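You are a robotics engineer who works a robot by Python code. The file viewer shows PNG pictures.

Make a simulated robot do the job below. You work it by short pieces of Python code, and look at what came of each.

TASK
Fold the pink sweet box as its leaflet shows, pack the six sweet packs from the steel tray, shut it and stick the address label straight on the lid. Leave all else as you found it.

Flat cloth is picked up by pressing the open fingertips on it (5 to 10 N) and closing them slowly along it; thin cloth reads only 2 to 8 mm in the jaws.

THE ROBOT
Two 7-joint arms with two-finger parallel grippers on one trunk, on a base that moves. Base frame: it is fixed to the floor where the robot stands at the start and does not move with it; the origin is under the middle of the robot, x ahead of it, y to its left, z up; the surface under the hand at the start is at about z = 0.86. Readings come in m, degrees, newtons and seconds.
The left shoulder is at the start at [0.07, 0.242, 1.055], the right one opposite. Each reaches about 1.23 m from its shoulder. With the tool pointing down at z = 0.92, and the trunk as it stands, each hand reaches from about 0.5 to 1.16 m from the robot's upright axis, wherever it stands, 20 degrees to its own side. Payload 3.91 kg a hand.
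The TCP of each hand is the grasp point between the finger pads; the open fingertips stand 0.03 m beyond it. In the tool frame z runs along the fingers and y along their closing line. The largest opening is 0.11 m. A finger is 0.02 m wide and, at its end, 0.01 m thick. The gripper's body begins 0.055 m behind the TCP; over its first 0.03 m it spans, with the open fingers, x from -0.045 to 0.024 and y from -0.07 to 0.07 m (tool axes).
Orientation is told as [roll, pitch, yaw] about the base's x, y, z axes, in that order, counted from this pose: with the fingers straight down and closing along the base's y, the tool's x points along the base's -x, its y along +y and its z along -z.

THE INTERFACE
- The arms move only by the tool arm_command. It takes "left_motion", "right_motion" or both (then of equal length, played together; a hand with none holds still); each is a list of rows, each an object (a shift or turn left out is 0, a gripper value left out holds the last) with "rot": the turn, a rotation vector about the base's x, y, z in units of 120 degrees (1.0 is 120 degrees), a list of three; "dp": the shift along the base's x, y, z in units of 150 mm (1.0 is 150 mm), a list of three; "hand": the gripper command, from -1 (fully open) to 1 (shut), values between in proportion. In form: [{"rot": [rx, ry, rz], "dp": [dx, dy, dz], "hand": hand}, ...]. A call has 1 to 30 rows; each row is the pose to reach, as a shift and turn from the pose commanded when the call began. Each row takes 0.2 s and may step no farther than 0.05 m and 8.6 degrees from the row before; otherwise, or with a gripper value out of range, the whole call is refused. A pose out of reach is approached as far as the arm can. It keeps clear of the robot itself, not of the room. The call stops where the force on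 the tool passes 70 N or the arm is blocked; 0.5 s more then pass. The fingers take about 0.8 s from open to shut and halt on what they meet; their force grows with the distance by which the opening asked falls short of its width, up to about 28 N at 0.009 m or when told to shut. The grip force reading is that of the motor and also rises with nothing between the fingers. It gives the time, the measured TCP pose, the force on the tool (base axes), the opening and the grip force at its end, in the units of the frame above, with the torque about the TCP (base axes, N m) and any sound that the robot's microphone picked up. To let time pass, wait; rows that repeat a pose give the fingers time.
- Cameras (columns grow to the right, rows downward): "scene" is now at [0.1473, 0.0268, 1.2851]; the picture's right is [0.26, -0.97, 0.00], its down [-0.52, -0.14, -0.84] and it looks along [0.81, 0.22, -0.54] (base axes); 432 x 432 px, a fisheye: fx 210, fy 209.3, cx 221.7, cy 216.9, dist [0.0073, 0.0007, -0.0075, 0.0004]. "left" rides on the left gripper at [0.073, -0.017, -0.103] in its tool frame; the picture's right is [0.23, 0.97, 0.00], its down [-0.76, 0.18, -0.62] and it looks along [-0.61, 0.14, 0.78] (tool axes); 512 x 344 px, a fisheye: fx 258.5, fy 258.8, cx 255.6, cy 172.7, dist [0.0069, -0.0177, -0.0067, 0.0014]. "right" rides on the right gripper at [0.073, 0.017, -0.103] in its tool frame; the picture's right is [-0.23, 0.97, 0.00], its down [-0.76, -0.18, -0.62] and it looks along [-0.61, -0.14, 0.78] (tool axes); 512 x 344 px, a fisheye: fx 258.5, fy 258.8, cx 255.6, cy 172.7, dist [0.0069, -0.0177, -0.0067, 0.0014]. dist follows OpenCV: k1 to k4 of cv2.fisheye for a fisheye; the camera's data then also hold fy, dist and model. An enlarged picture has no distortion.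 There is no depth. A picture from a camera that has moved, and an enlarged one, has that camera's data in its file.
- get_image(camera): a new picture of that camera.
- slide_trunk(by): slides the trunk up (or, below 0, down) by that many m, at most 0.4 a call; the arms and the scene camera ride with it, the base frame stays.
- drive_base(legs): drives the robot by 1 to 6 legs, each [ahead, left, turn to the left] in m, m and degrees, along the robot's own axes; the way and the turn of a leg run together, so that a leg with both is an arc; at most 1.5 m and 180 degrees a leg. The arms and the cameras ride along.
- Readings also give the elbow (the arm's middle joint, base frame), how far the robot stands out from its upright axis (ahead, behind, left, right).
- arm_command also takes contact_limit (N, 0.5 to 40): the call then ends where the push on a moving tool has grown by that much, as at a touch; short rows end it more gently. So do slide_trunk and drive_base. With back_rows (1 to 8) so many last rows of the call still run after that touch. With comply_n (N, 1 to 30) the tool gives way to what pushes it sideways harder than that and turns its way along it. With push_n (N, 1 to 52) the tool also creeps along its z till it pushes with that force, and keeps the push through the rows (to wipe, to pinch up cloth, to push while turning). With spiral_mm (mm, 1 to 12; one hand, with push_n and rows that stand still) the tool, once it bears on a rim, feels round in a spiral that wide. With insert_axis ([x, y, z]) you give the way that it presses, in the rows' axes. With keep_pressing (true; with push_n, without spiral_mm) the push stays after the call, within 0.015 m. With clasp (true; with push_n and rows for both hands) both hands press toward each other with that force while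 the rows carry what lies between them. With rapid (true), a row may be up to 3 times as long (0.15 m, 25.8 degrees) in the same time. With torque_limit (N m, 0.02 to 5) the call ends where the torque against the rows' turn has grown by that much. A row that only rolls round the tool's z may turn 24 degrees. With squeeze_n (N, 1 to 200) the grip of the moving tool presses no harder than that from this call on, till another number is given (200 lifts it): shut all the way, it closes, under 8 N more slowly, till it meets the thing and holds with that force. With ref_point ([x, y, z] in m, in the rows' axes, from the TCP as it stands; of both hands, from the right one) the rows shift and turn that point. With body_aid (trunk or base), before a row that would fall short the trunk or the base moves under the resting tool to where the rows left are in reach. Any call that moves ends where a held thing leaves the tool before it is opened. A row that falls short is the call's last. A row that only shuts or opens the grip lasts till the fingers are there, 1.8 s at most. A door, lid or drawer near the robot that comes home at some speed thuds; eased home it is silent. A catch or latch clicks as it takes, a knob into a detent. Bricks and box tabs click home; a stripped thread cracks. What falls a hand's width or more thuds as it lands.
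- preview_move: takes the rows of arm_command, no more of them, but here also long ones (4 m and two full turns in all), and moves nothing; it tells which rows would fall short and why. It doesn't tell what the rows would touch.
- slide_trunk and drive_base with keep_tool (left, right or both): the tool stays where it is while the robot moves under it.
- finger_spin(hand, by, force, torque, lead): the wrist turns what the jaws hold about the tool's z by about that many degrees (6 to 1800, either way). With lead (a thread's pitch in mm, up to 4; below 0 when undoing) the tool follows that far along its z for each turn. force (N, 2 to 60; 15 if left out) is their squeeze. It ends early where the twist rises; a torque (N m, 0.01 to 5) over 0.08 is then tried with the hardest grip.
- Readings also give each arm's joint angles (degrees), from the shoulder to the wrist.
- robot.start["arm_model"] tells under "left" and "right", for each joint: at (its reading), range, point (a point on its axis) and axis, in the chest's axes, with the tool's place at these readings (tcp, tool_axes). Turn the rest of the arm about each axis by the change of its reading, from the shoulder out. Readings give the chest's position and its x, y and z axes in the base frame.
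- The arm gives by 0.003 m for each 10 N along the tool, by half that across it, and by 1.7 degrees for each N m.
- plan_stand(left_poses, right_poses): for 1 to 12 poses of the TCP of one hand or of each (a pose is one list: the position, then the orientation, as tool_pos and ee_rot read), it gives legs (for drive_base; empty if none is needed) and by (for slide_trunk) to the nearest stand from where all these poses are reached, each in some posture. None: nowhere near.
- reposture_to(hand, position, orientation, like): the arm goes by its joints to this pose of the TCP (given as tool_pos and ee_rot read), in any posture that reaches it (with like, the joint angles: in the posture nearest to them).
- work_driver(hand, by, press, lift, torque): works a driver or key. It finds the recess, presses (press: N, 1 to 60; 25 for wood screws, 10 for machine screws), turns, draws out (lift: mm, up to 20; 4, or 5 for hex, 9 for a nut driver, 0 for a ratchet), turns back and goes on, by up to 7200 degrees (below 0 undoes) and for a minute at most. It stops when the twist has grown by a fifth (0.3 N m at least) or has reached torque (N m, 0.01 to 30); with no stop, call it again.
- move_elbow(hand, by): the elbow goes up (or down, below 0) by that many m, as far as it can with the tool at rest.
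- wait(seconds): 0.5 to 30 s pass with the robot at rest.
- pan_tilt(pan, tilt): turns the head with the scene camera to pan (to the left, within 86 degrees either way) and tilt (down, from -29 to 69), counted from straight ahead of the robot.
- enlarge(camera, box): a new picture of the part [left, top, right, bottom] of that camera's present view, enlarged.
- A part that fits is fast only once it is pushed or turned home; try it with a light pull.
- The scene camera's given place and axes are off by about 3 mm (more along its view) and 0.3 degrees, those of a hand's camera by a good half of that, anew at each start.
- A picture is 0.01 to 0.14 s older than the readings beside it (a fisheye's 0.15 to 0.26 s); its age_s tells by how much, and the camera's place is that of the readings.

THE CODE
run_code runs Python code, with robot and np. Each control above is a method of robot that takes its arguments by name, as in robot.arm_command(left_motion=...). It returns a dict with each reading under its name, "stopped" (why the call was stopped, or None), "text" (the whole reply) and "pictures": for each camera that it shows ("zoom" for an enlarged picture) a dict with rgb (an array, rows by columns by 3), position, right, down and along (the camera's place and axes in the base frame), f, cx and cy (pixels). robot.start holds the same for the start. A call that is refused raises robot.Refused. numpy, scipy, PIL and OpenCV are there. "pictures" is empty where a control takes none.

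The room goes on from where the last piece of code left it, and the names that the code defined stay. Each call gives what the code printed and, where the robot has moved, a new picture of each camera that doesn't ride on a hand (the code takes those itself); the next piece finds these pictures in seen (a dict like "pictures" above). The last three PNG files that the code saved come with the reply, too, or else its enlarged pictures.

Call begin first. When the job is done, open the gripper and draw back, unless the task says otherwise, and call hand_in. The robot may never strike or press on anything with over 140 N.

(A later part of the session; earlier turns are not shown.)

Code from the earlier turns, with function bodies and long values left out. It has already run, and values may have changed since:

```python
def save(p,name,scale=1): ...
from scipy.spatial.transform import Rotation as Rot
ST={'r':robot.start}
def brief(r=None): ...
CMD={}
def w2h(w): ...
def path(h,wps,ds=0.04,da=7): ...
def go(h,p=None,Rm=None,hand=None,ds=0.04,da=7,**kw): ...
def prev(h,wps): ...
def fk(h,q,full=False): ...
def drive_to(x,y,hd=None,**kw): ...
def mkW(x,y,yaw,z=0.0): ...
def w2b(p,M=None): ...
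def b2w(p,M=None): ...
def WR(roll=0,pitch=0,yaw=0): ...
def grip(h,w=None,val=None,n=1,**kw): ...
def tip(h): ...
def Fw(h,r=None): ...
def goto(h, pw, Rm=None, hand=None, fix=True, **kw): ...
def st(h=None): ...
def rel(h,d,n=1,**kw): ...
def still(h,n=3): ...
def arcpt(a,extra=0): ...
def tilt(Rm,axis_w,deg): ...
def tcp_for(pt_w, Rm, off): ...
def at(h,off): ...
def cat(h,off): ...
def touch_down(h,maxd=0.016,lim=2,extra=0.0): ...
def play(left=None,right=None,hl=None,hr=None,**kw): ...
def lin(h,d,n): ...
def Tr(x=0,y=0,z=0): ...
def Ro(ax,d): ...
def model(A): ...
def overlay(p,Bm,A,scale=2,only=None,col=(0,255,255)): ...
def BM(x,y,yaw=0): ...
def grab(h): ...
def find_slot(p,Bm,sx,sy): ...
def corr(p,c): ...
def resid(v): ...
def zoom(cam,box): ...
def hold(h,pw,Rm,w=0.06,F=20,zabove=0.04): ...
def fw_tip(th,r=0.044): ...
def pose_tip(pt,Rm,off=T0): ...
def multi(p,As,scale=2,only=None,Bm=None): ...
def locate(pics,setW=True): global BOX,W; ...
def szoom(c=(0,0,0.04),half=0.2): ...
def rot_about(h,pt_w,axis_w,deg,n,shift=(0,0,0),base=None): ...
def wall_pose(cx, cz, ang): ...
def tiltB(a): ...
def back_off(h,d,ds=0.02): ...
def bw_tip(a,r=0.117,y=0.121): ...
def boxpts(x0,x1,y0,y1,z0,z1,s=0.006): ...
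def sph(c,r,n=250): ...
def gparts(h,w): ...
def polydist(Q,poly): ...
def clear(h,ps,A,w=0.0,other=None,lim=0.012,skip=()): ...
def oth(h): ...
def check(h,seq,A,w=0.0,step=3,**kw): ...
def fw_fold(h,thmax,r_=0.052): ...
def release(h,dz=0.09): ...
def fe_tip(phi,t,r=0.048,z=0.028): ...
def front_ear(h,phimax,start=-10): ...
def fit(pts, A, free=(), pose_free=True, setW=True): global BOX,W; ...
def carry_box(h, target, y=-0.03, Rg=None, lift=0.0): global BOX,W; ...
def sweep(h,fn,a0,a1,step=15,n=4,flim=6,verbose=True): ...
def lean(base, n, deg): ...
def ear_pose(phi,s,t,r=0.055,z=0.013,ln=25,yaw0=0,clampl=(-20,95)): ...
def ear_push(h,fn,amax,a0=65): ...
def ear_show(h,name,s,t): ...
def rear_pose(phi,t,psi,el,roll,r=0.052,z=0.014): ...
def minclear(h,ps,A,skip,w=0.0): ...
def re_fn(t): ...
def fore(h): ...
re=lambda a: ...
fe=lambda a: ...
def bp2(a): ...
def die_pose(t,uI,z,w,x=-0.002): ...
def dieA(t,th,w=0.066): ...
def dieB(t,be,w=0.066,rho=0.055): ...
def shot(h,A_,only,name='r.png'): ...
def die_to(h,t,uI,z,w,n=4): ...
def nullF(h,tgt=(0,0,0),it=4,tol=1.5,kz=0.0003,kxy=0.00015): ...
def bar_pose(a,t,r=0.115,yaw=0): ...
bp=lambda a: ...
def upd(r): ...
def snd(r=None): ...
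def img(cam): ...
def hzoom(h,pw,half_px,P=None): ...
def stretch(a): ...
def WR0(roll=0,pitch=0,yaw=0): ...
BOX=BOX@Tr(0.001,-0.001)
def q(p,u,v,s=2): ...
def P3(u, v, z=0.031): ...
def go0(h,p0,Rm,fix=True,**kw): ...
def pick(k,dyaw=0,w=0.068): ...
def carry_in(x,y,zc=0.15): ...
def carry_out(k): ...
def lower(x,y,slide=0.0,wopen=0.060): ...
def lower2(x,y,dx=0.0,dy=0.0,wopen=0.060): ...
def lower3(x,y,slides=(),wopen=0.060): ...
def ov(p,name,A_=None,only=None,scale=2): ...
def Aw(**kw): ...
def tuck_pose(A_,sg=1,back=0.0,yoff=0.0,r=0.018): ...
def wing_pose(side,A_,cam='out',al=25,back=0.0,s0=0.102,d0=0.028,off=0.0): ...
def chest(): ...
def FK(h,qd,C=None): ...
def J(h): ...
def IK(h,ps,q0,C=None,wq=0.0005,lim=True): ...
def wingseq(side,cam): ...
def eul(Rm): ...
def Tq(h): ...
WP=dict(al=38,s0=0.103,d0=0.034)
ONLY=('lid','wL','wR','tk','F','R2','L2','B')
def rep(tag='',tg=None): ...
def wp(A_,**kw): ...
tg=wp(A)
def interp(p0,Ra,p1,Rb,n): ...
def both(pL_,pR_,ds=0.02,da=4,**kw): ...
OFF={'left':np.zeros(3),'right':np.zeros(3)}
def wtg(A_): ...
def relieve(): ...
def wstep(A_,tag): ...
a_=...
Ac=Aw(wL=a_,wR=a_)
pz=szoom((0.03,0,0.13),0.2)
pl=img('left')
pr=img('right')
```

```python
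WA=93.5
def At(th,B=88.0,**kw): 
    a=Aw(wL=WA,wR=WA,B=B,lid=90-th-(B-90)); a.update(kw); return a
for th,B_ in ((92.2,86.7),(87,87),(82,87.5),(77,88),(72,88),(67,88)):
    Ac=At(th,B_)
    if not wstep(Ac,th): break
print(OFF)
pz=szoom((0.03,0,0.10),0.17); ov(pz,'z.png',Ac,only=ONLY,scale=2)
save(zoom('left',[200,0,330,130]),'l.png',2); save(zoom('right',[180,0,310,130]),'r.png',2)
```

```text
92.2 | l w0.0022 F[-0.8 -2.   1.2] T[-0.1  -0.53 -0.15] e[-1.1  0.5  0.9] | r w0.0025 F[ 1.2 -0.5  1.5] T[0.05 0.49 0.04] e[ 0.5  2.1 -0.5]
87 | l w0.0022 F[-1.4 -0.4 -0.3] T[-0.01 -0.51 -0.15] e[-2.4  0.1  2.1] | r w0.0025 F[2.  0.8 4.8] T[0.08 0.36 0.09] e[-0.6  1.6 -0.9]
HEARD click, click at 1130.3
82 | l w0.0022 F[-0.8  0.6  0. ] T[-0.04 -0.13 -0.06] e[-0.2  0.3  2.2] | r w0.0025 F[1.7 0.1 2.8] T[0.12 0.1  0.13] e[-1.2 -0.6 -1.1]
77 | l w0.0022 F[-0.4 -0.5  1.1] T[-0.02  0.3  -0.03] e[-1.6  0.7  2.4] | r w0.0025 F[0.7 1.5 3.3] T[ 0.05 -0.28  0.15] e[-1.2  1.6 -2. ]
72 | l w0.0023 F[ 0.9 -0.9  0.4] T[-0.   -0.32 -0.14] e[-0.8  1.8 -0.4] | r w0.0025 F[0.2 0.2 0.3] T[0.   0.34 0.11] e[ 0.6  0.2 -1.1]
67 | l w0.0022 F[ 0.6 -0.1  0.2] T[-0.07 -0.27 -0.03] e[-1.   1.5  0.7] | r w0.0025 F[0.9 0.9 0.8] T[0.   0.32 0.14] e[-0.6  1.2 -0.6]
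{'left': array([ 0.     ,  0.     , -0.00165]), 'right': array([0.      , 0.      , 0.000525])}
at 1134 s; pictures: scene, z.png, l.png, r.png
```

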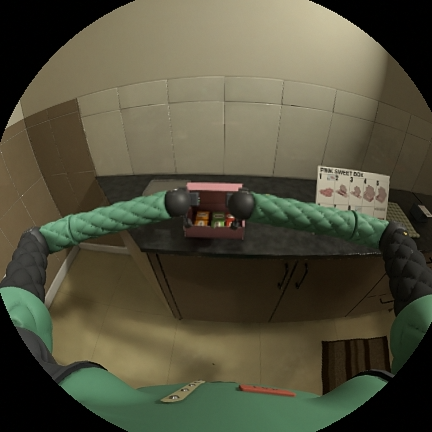

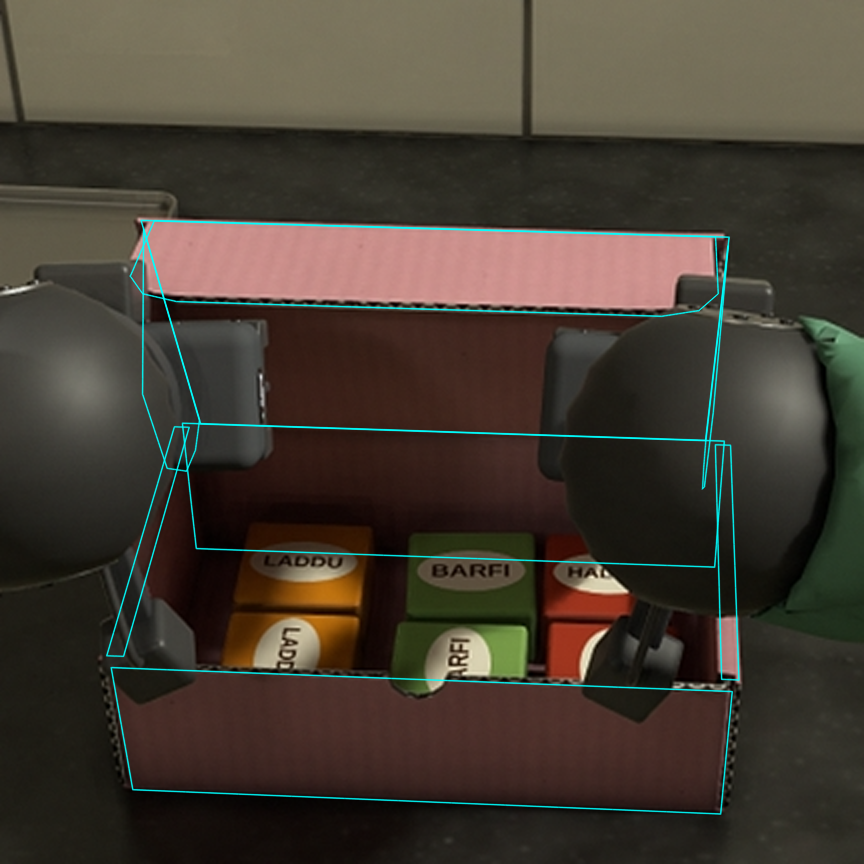

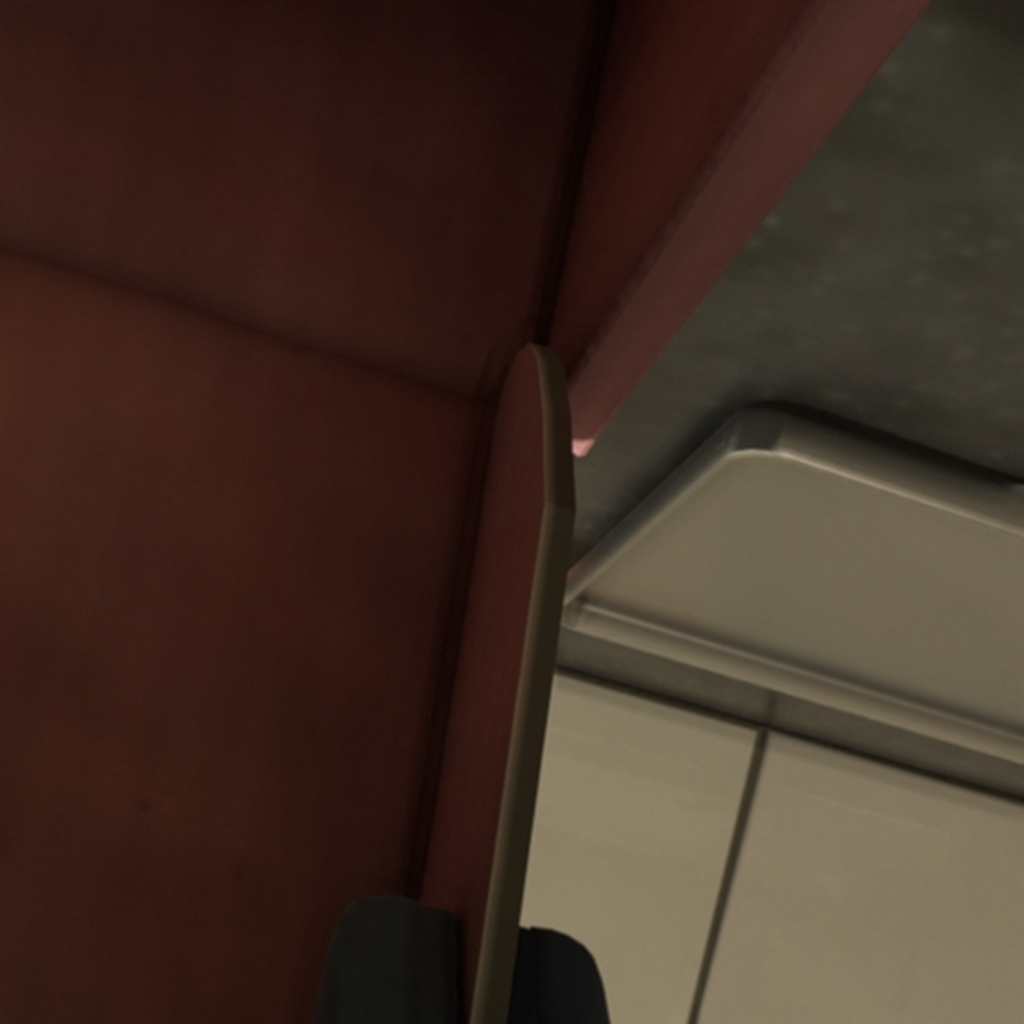

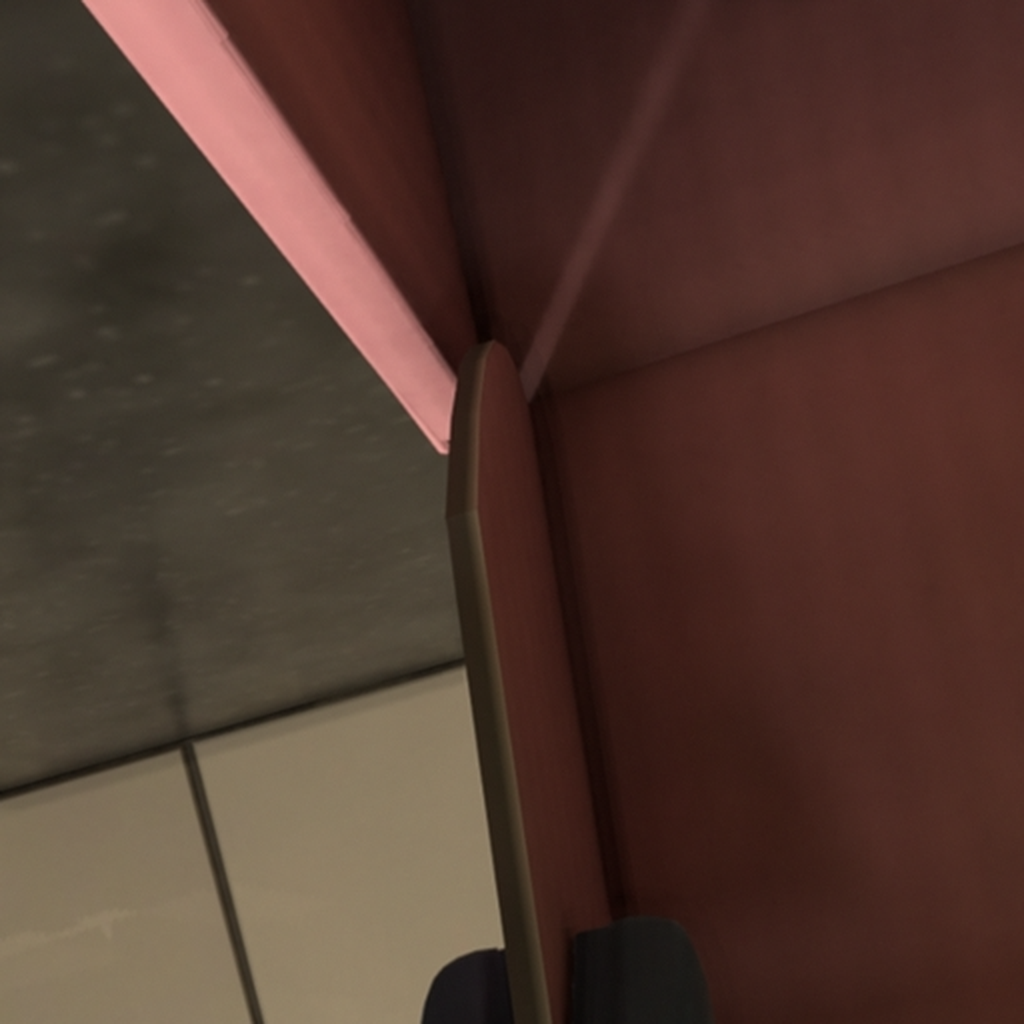

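```python
for th in (50,46,43):
    a=At(th); t=wp(a); print(th,clear('left',t[0],a,w=0.003,skip=('wL',),lim=0.03),clear('right',t[1],a,w=0.003,skip=('wR',),lim=0.03))
for th in (62,57,52,47):
    Ac=At(th)
    if not wstep(Ac,th): break
print(OFF); brief()
pz=szoom((0.0,0,0.10),0.2); ov(pz,'z.png',Ac,only=ONLY,scale=2)
pl=img('left'); ov(pl,'l.png',Ac,only=ONLY); pr=img('right'); ov(pr,'r.png',Ac,only=ONLY)
```

```text
50 [('f+', 'lid', 26), ('f+', 'tk', 23), ('f-', 'lid', 25), ('f-', 'tk', 19), ('body', 'tk', 10)] [('f+', 'lid', 25), ('f+', 'tk', 19), ('f-', 'lid', 26), ('f-', 'tk', 23), ('body', 'tk', 10)]
46 [('f+', 'lid', 26), ('f+', 'tk', 23), ('f-', 'lid', 25), ('f-', 'tk', 19), ('body', 'tk', 10)] [('f+', 'lid', 25), ('f+', 'tk', 19), ('f-', 'lid', 26), ('f-', 'tk', 23), ('body', 'tk', 10)]
43 [('f+', 'lid', 26), ('f+', 'tk', 23), ('f-', 'lid', 25), ('f-', 'tk', 19), ('body', 'tk', 10), ('cam', 'table', 29)] [('f+', 'lid', 25), ('f+', 'tk', 19), ('f-', 'lid', 26), ('f-', 'tk', 23), ('body', 'tk', 10), ('cam', 'table', 29)]
62 | l w0.0022 F[2.5 0.7 1.2] T[ 0.   -0.5  -0.04] e[-2.2 -0.6  2.2] | r w0.0025 F[-0.6 -0.5 -0.3] T[0.01 0.58 0.04] e[ 0.5  0.3 -0.2]
57 | l w0.0022 F[-1.4 -0.1 -0.2] T[ 0.01 -0.52 -0.02] e[-0.6  0.4  0.5] | r w0.0025 F[ 2.3 -0.5  2.7] T[0.04 0.32 0.14] e[-0.3  1.9 -0.7]
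52 | l w0.0022 F[ 0.4  2.1 -0.5] T[-0.04 -0.29  0.  ] e[-2.4 -0.7  1. ] | r w0.0025 F[ 2.9 -1.8  2.2] T[ 0.01  0.19 -0.01] e[-0.9  0.8 -0.2]
47 | l w0.0022 F[0.1 0.1 0.2] T[-0.    0.05 -0.02] e[-2.1 -0.8  1.7] | r w0.0025 F[ 3.  -0.5  2.9] T[-0.01 -0.26  0.03] e[-0.9 -0.3 -0.7]
{'left': array([ 0.     ,  0.     , -0.00165]), 'right': array([0.      , 0.      , 0.000525])}
L pos [0.4833 1.0456 0.9871] rot [-15.3 -80.4  25.2] F [0.1 0.1 0.2] w 0.0022 g 28.2 J [ 56  50 -80 122 -19 -73  92] elb [0.03 1.44 1.06]
R pos [0.5124 0.8345 0.9869] rot [ 13.8 -80.8  -8.5] F [ 3.  -0.1  2.9] w 0.0025 g 27.9 J [ 64  34 -90 117 -17 -85  95] elb [0.29 0.32 1.06]
base [-0.2613, 0.7607, 7.6] chest [-0.252  0.765  1.267] stopped None clock 1139.5
at 1140 s; pictures: scene, z.png, l.png, r.png
```

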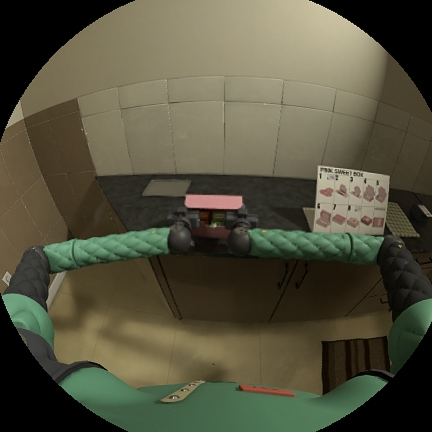

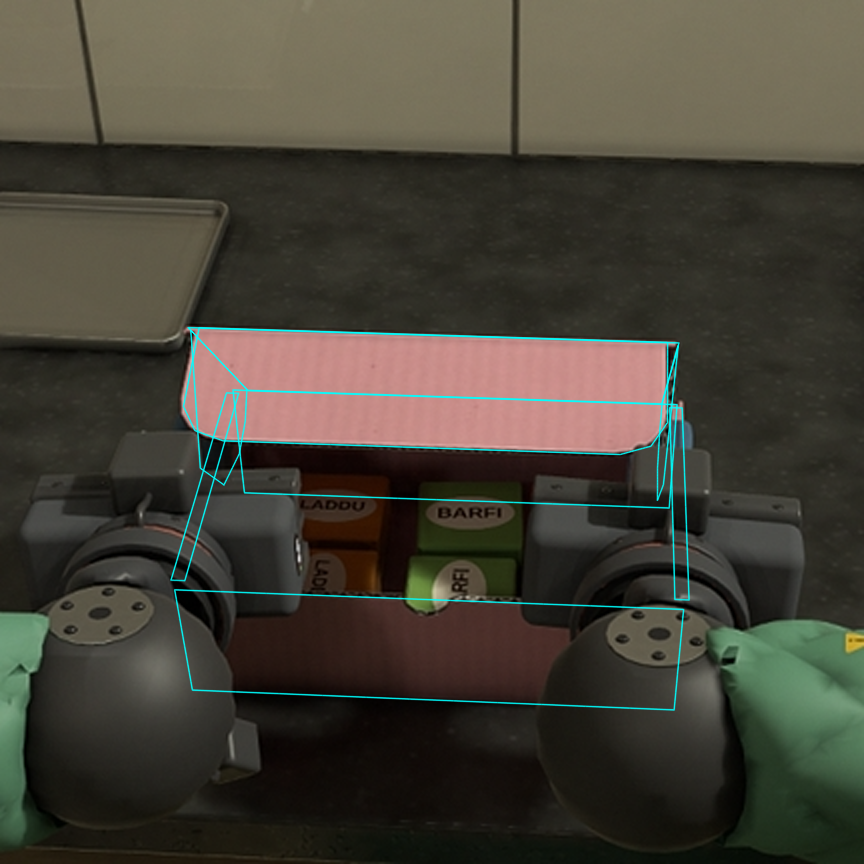

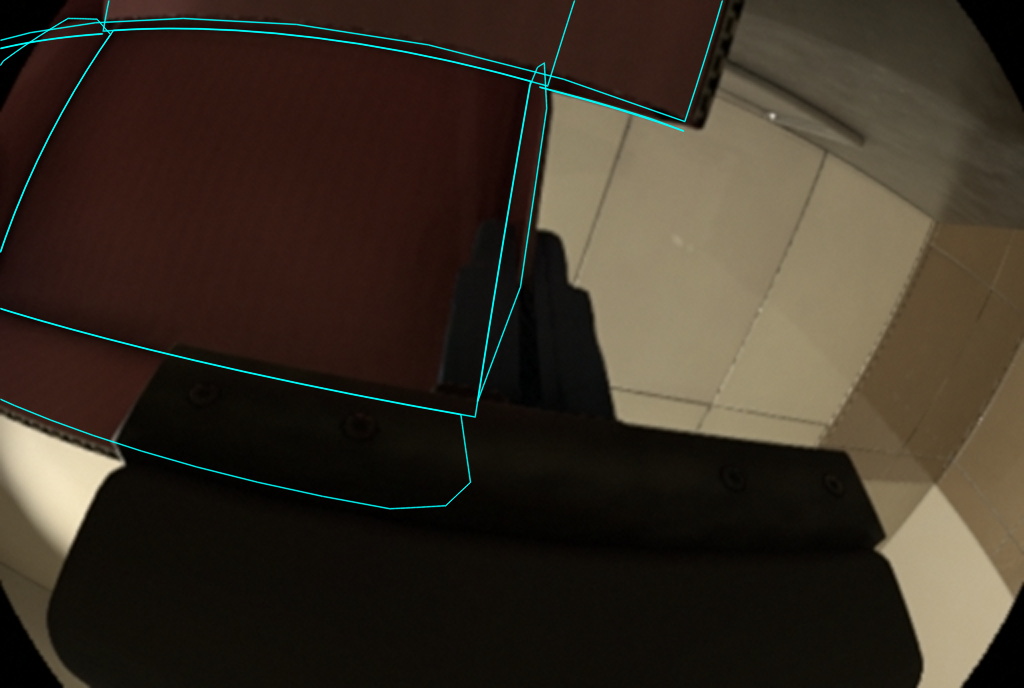

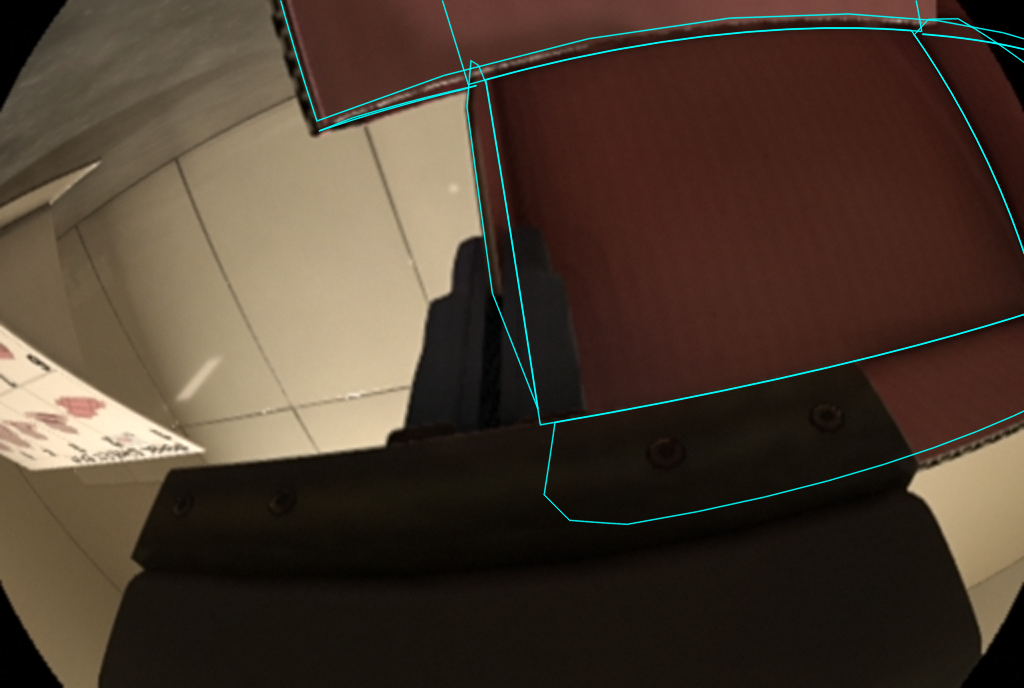

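```python
Ac=At(47); Ac['wL']=89
grip('left',w=0.016,n=3); rep('L open')
pb=wing_pose('L',At(47),'out',back=0.065,**WP)
go('left',pb[0],pb[1],contact_limit=5); rep('L back')
wps=[(w2b([-0.12,0.17,0.19]),WR(0,-55,0)),(w2b([-0.07,0.17,0.26]),WR(0,-15,-35)),(w2b([0.045,0.04,0.24]),WR(0,0,-90))]
print(prev('left',wps)); check('left',path('left',wps),Ac,w=0.016,lim=0.025)
for p_,R_ in wps: go('left',p_,R_,hand=1)
goto('left',[0.045,0.04,0.175],WR(0,0,-90))
upd(robot.wait(seconds=0.5)); rep('above'); brief()
pz=szoom((0.0,0,0.10),0.2); ov(pz,'z.png',Ac,only=ONLY,scale=2)
pl=img('left'); ov(pl,'l.png',Ac,only=ONLY)
```

```text
L open | l w0.0162 F[0.6 0.4 0.5] T[ 0.   -0.05  0.01] | r w0.0025 F[ 2.7 -1.1  2.4] T[-0.01 -0.22  0.03]
L back | l w0.0162 F[-0.3 -0.7 -0.1] T[ 0.01 -0.01  0.01] | r w0.0025 F[1.7 0.2 1.8] T[-0.04 -0.19  0.02]
every row is in reach
 row 0 [('f-', 'tk', 13)]
above | l w0.0000 F[-0.3 -0.1 -0.1] T[ 0.01 -0.01  0.02] | r w0.0025 F[-0.8  1.5  2.8] T[-0.07 -0.09  0.14]
L pos [0.5851 0.9917 1.0347] rot [  0.    0.1 -82.5] F [-0.3 -0.1 -0.1] w 0.0 g 20.8 J [ 82  32 -83  88  83 -93 -35] elb [0.21 1.33 1.21]
R pos [0.512  0.8342 0.9867] rot [ 13.5 -80.8  -8. ] F [-1.   1.4  2.8] w 0.0025 g 28.2 J [ 64  34 -90 117 -18 -85  95] elb [0.3  0.32 1.06]
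base [-0.2614, 0.7607, 7.6] chest [-0.25   0.766  1.269] stopped None clock 1151.3
at 1151 s; pictures: scene, z.png, l.png
```

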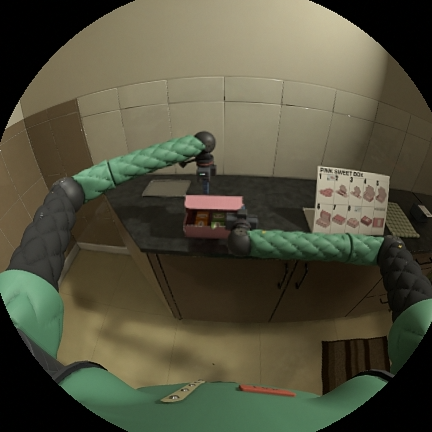

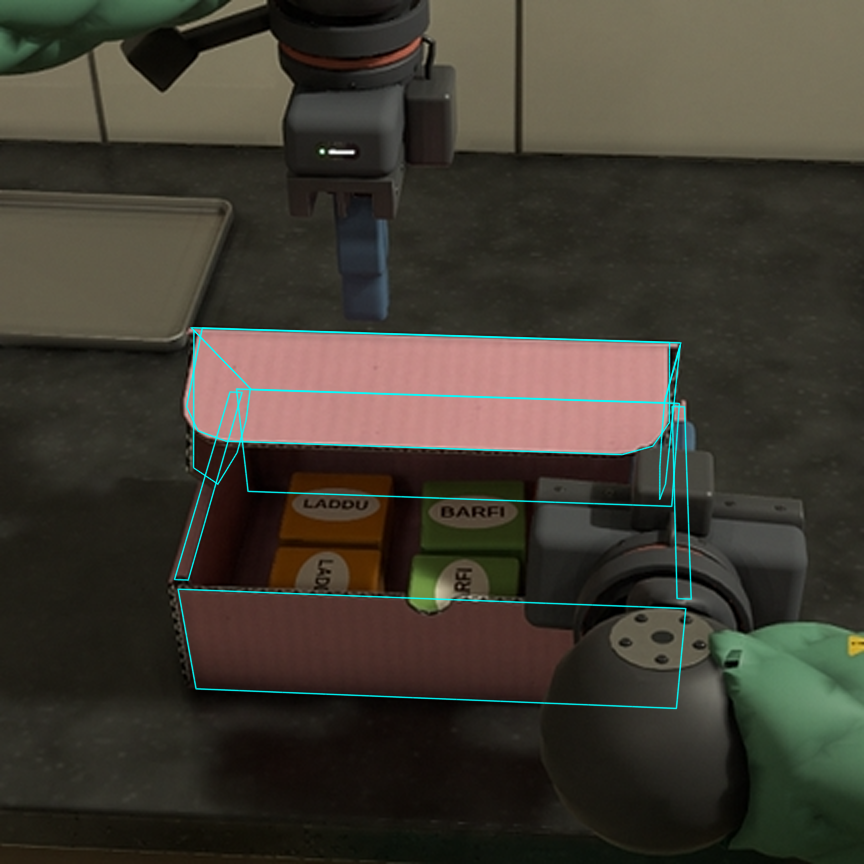

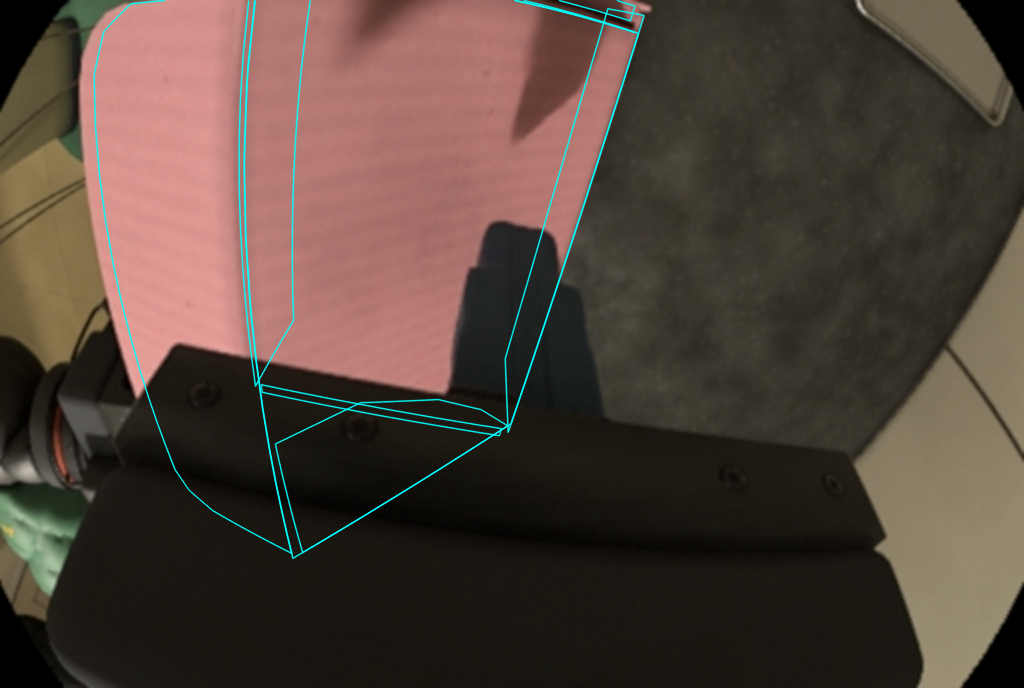

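```python
go('left',w2b([0.045,0.04,0.138]),WR(0,0,-90),contact_limit=2.0)
print(ST['r']['stopped'], b2w(tip('left')).round(4)); upd(robot.wait(seconds=0.5)); rep('touch')
zt=b2w(tip('left'))[2]
if ST['r'] and 0.110<zt<0.126:
    grip('right',w=0.016,n=3); upd(robot.wait(seconds=0.5)); rep('R open')
    pb=wing_pose('R',At(47),'out',back=0.07,**WP)
    go('right',pb[0],pb[1],contact_limit=5); upd(robot.wait(seconds=0.5)); rep('R back')
pz=szoom((0.0,0,0.10),0.17); ov(pz,'z.png',Ac,only=ONLY,scale=3)
pr=img('right'); ov(pr,'r.png',Ac,only=ONLY)
```

```text
STOP: stopped in row 1 (left hand): the force on the tool changed by as much as w
stopped in row 1 (left hand): the force on the tool changed by as much as was asked; the commanded pose now lies on the row's line, as far along as the tool got [-0.6132 -0.8353 -0.7422]
touch | l w0.0000 F[0.2 0.3 0.1] T[-0.01  0.04 -0.02] | r w0.0025 F[ 0.1 -0.1  0. ] T[-0.04  0.08  0.09]
at 1154 s; pictures: scene, z.png, r.png
```

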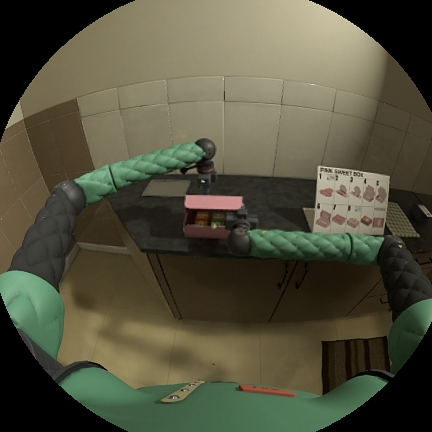

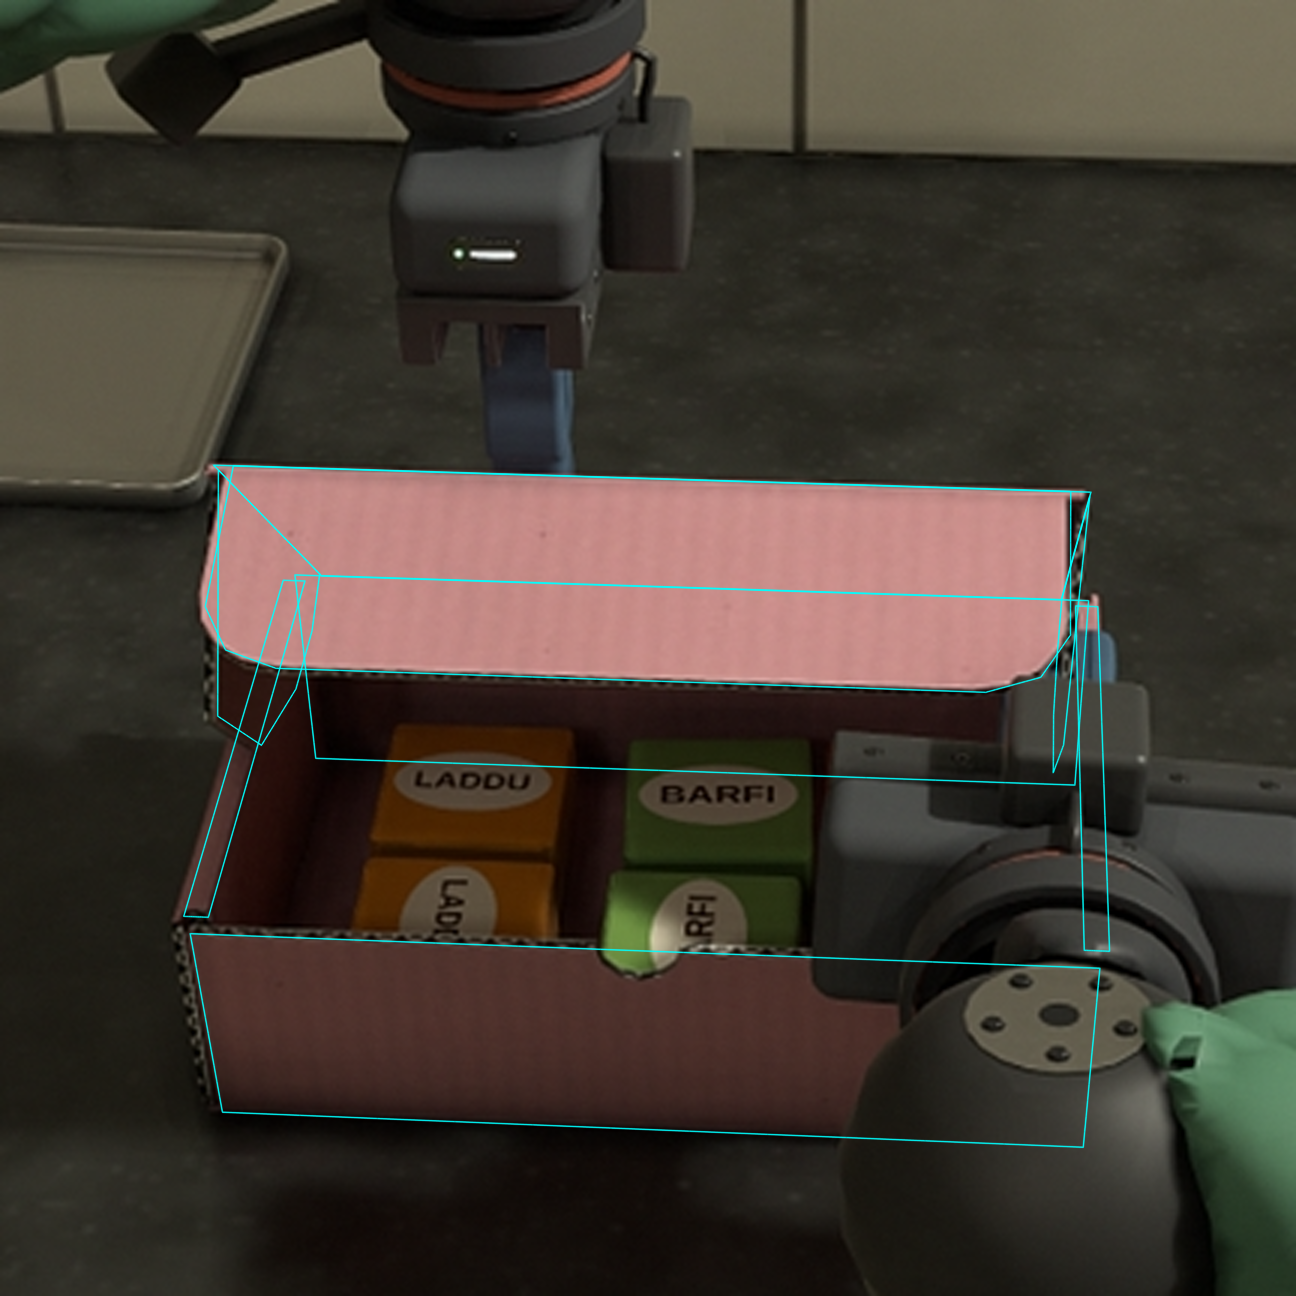

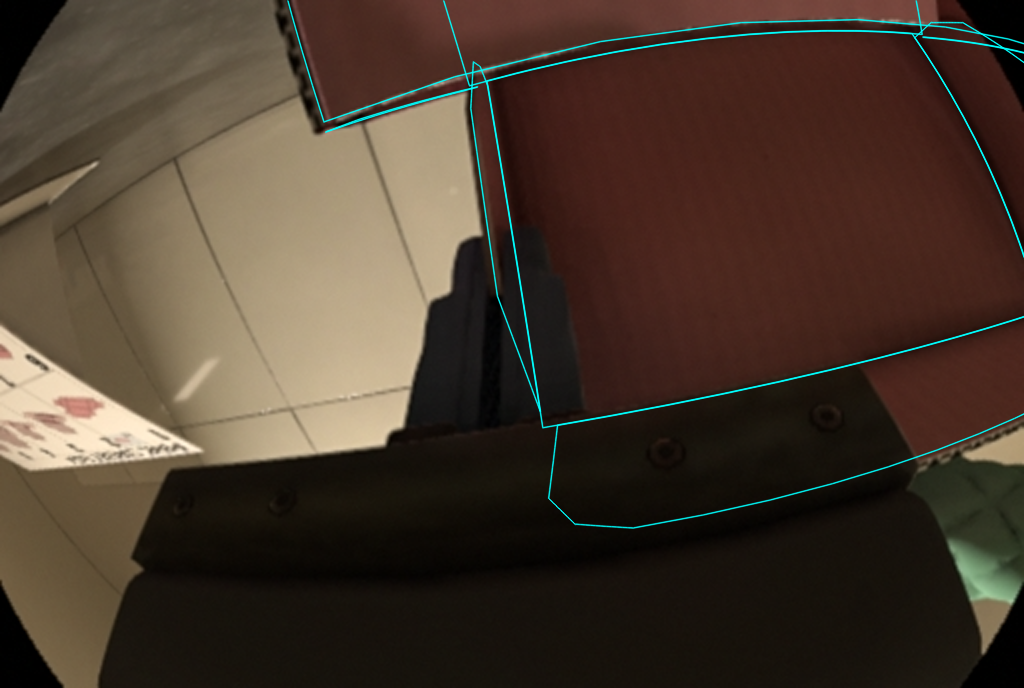

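```python
print(tip('left').round(4))
grip('right',w=0.016,n=3); upd(robot.wait(seconds=0.5)); rep('R open')
pb=wing_pose('R',At(47),'out',back=0.075,**WP)
go('right',pb[0],pb[1],contact_limit=5); upd(robot.wait(seconds=0.5)); rep('R back')
print(tip('right').round(4))
pz=szoom((0.0,0,0.10),0.17); ov(pz,'z.png',Ac,only=ONLY,scale=3)
pr=img('right'); ov(pr,'r.png',Ac,only=ONLY)
```

```text
[0.0463 0.0386 0.1183]
R open | l w0.0000 F[ 1.4 -0.1  1.9] T[0.01 0.03 0.01] | r w0.0159 F[ 0.4 -0.6  0.1] T[-0.01  0.02  0.01]
R back | l w0.0000 F[-0.2  0.   0.2] T[-0.02 -0.01  0.  ] | r w0.0159 F[ 0.6 -0.1  0.3] T[ 0.03  0.04 -0.01]
[-0.0935 -0.1038  0.1341]
at 1160 s; pictures: scene, z.png, r.png
```

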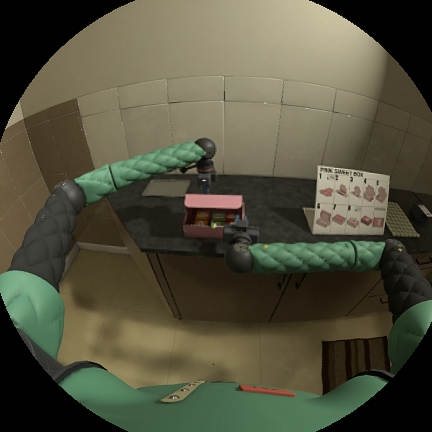

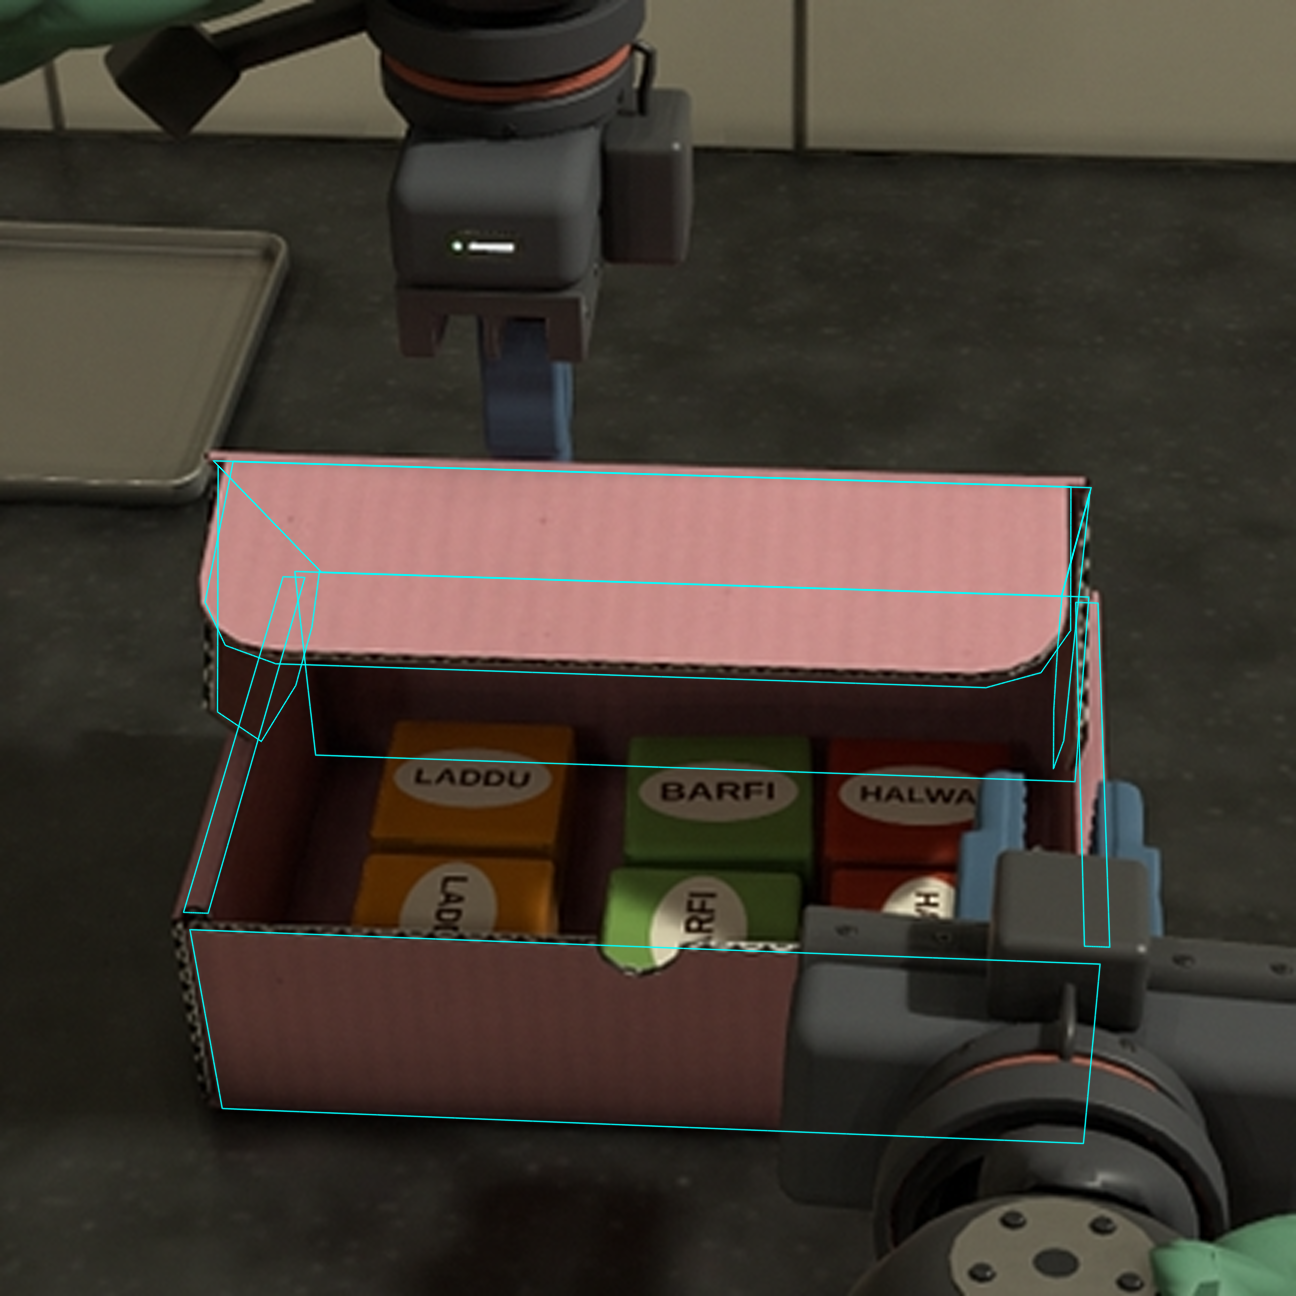

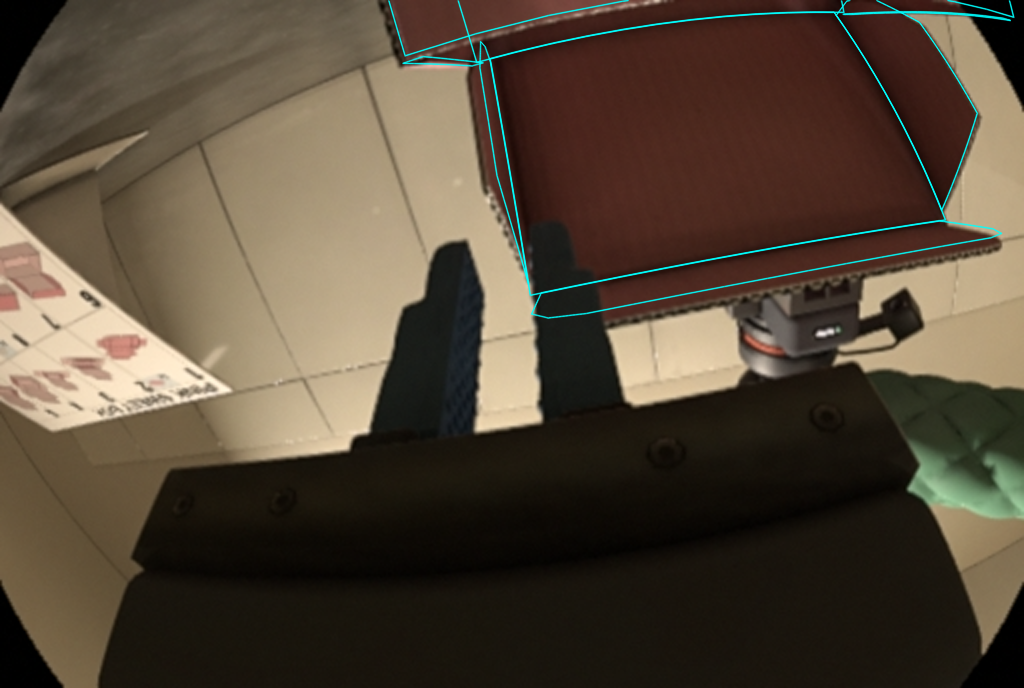

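```python
RT=WR(0,-80,0)
print((BOX[:3,:3].T@RT).round(2))
def rtip(c): # c: lower corner of fingertip in box frame
    Rb=BOX[:3,:3].T@RT
    return w2b(np.array(c)-Rb[:,0]*0.01-Rb[:,2]*0.03),RT
wps=[rtip([-0.14,-0.10,0.135]),rtip([-0.14,0.0,0.14])]
print(prev('right',wps+[rtip([-0.09,0,0.12]),rtip([-0.066,0,0.09])]))
for p_,R_ in wps: go('right',p_,R_,hand=1)
for zt in (0.110,0.103,0.097):
    go('left',w2b([0.045,0.039,zt+0.03]),WR(0,0,-90),contact_limit=14); upd(robot.wait(seconds=0.5)); rep(zt); print(tip('left').round(4))
Ac=At(31,wL=89,wR=89,tk=60)
pz=szoom((0.0,0,0.09),0.17); ov(pz,'z.png',Ac,only=ONLY,scale=3)
pl=img('left'); ov(pl,'l.png',Ac,only=ONLY)
pr=img('right'); ov(pr,'r.png',Ac,only=ONLY)
```

```text
[[-0.17 -0.    0.98]
 [ 0.    1.   -0.  ]
 [-0.98  0.   -0.17]]
every row is in reach
0.11 | l w0.0000 F[-0.5 -0.8  5.1] T[-0.03  0.01  0.01] | r w0.0000 F[ 0.2  0.6 -0.4] T[ 0.05 -0.01  0.  ]
[0.0432 0.0402 0.1121]
0.103 | l w0.0000 F[-0.6 -0.   5.5] T[-0.02  0.07  0.  ] | r w0.0000 F[-0.3  0.4  0.5] T[-0.02 -0.03  0.  ]
[0.0434 0.0408 0.1043]
0.097 | l w0.0000 F[-1.  -0.7  5.8] T[0.   0.08 0.  ] | r w0.0000 F[ 0.1  0.4 -0.4] T[-0.05 -0.01  0.01]
[0.0424 0.0424 0.0997]
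at 1165 s; pictures: scene, z.png, l.png, r.png
```

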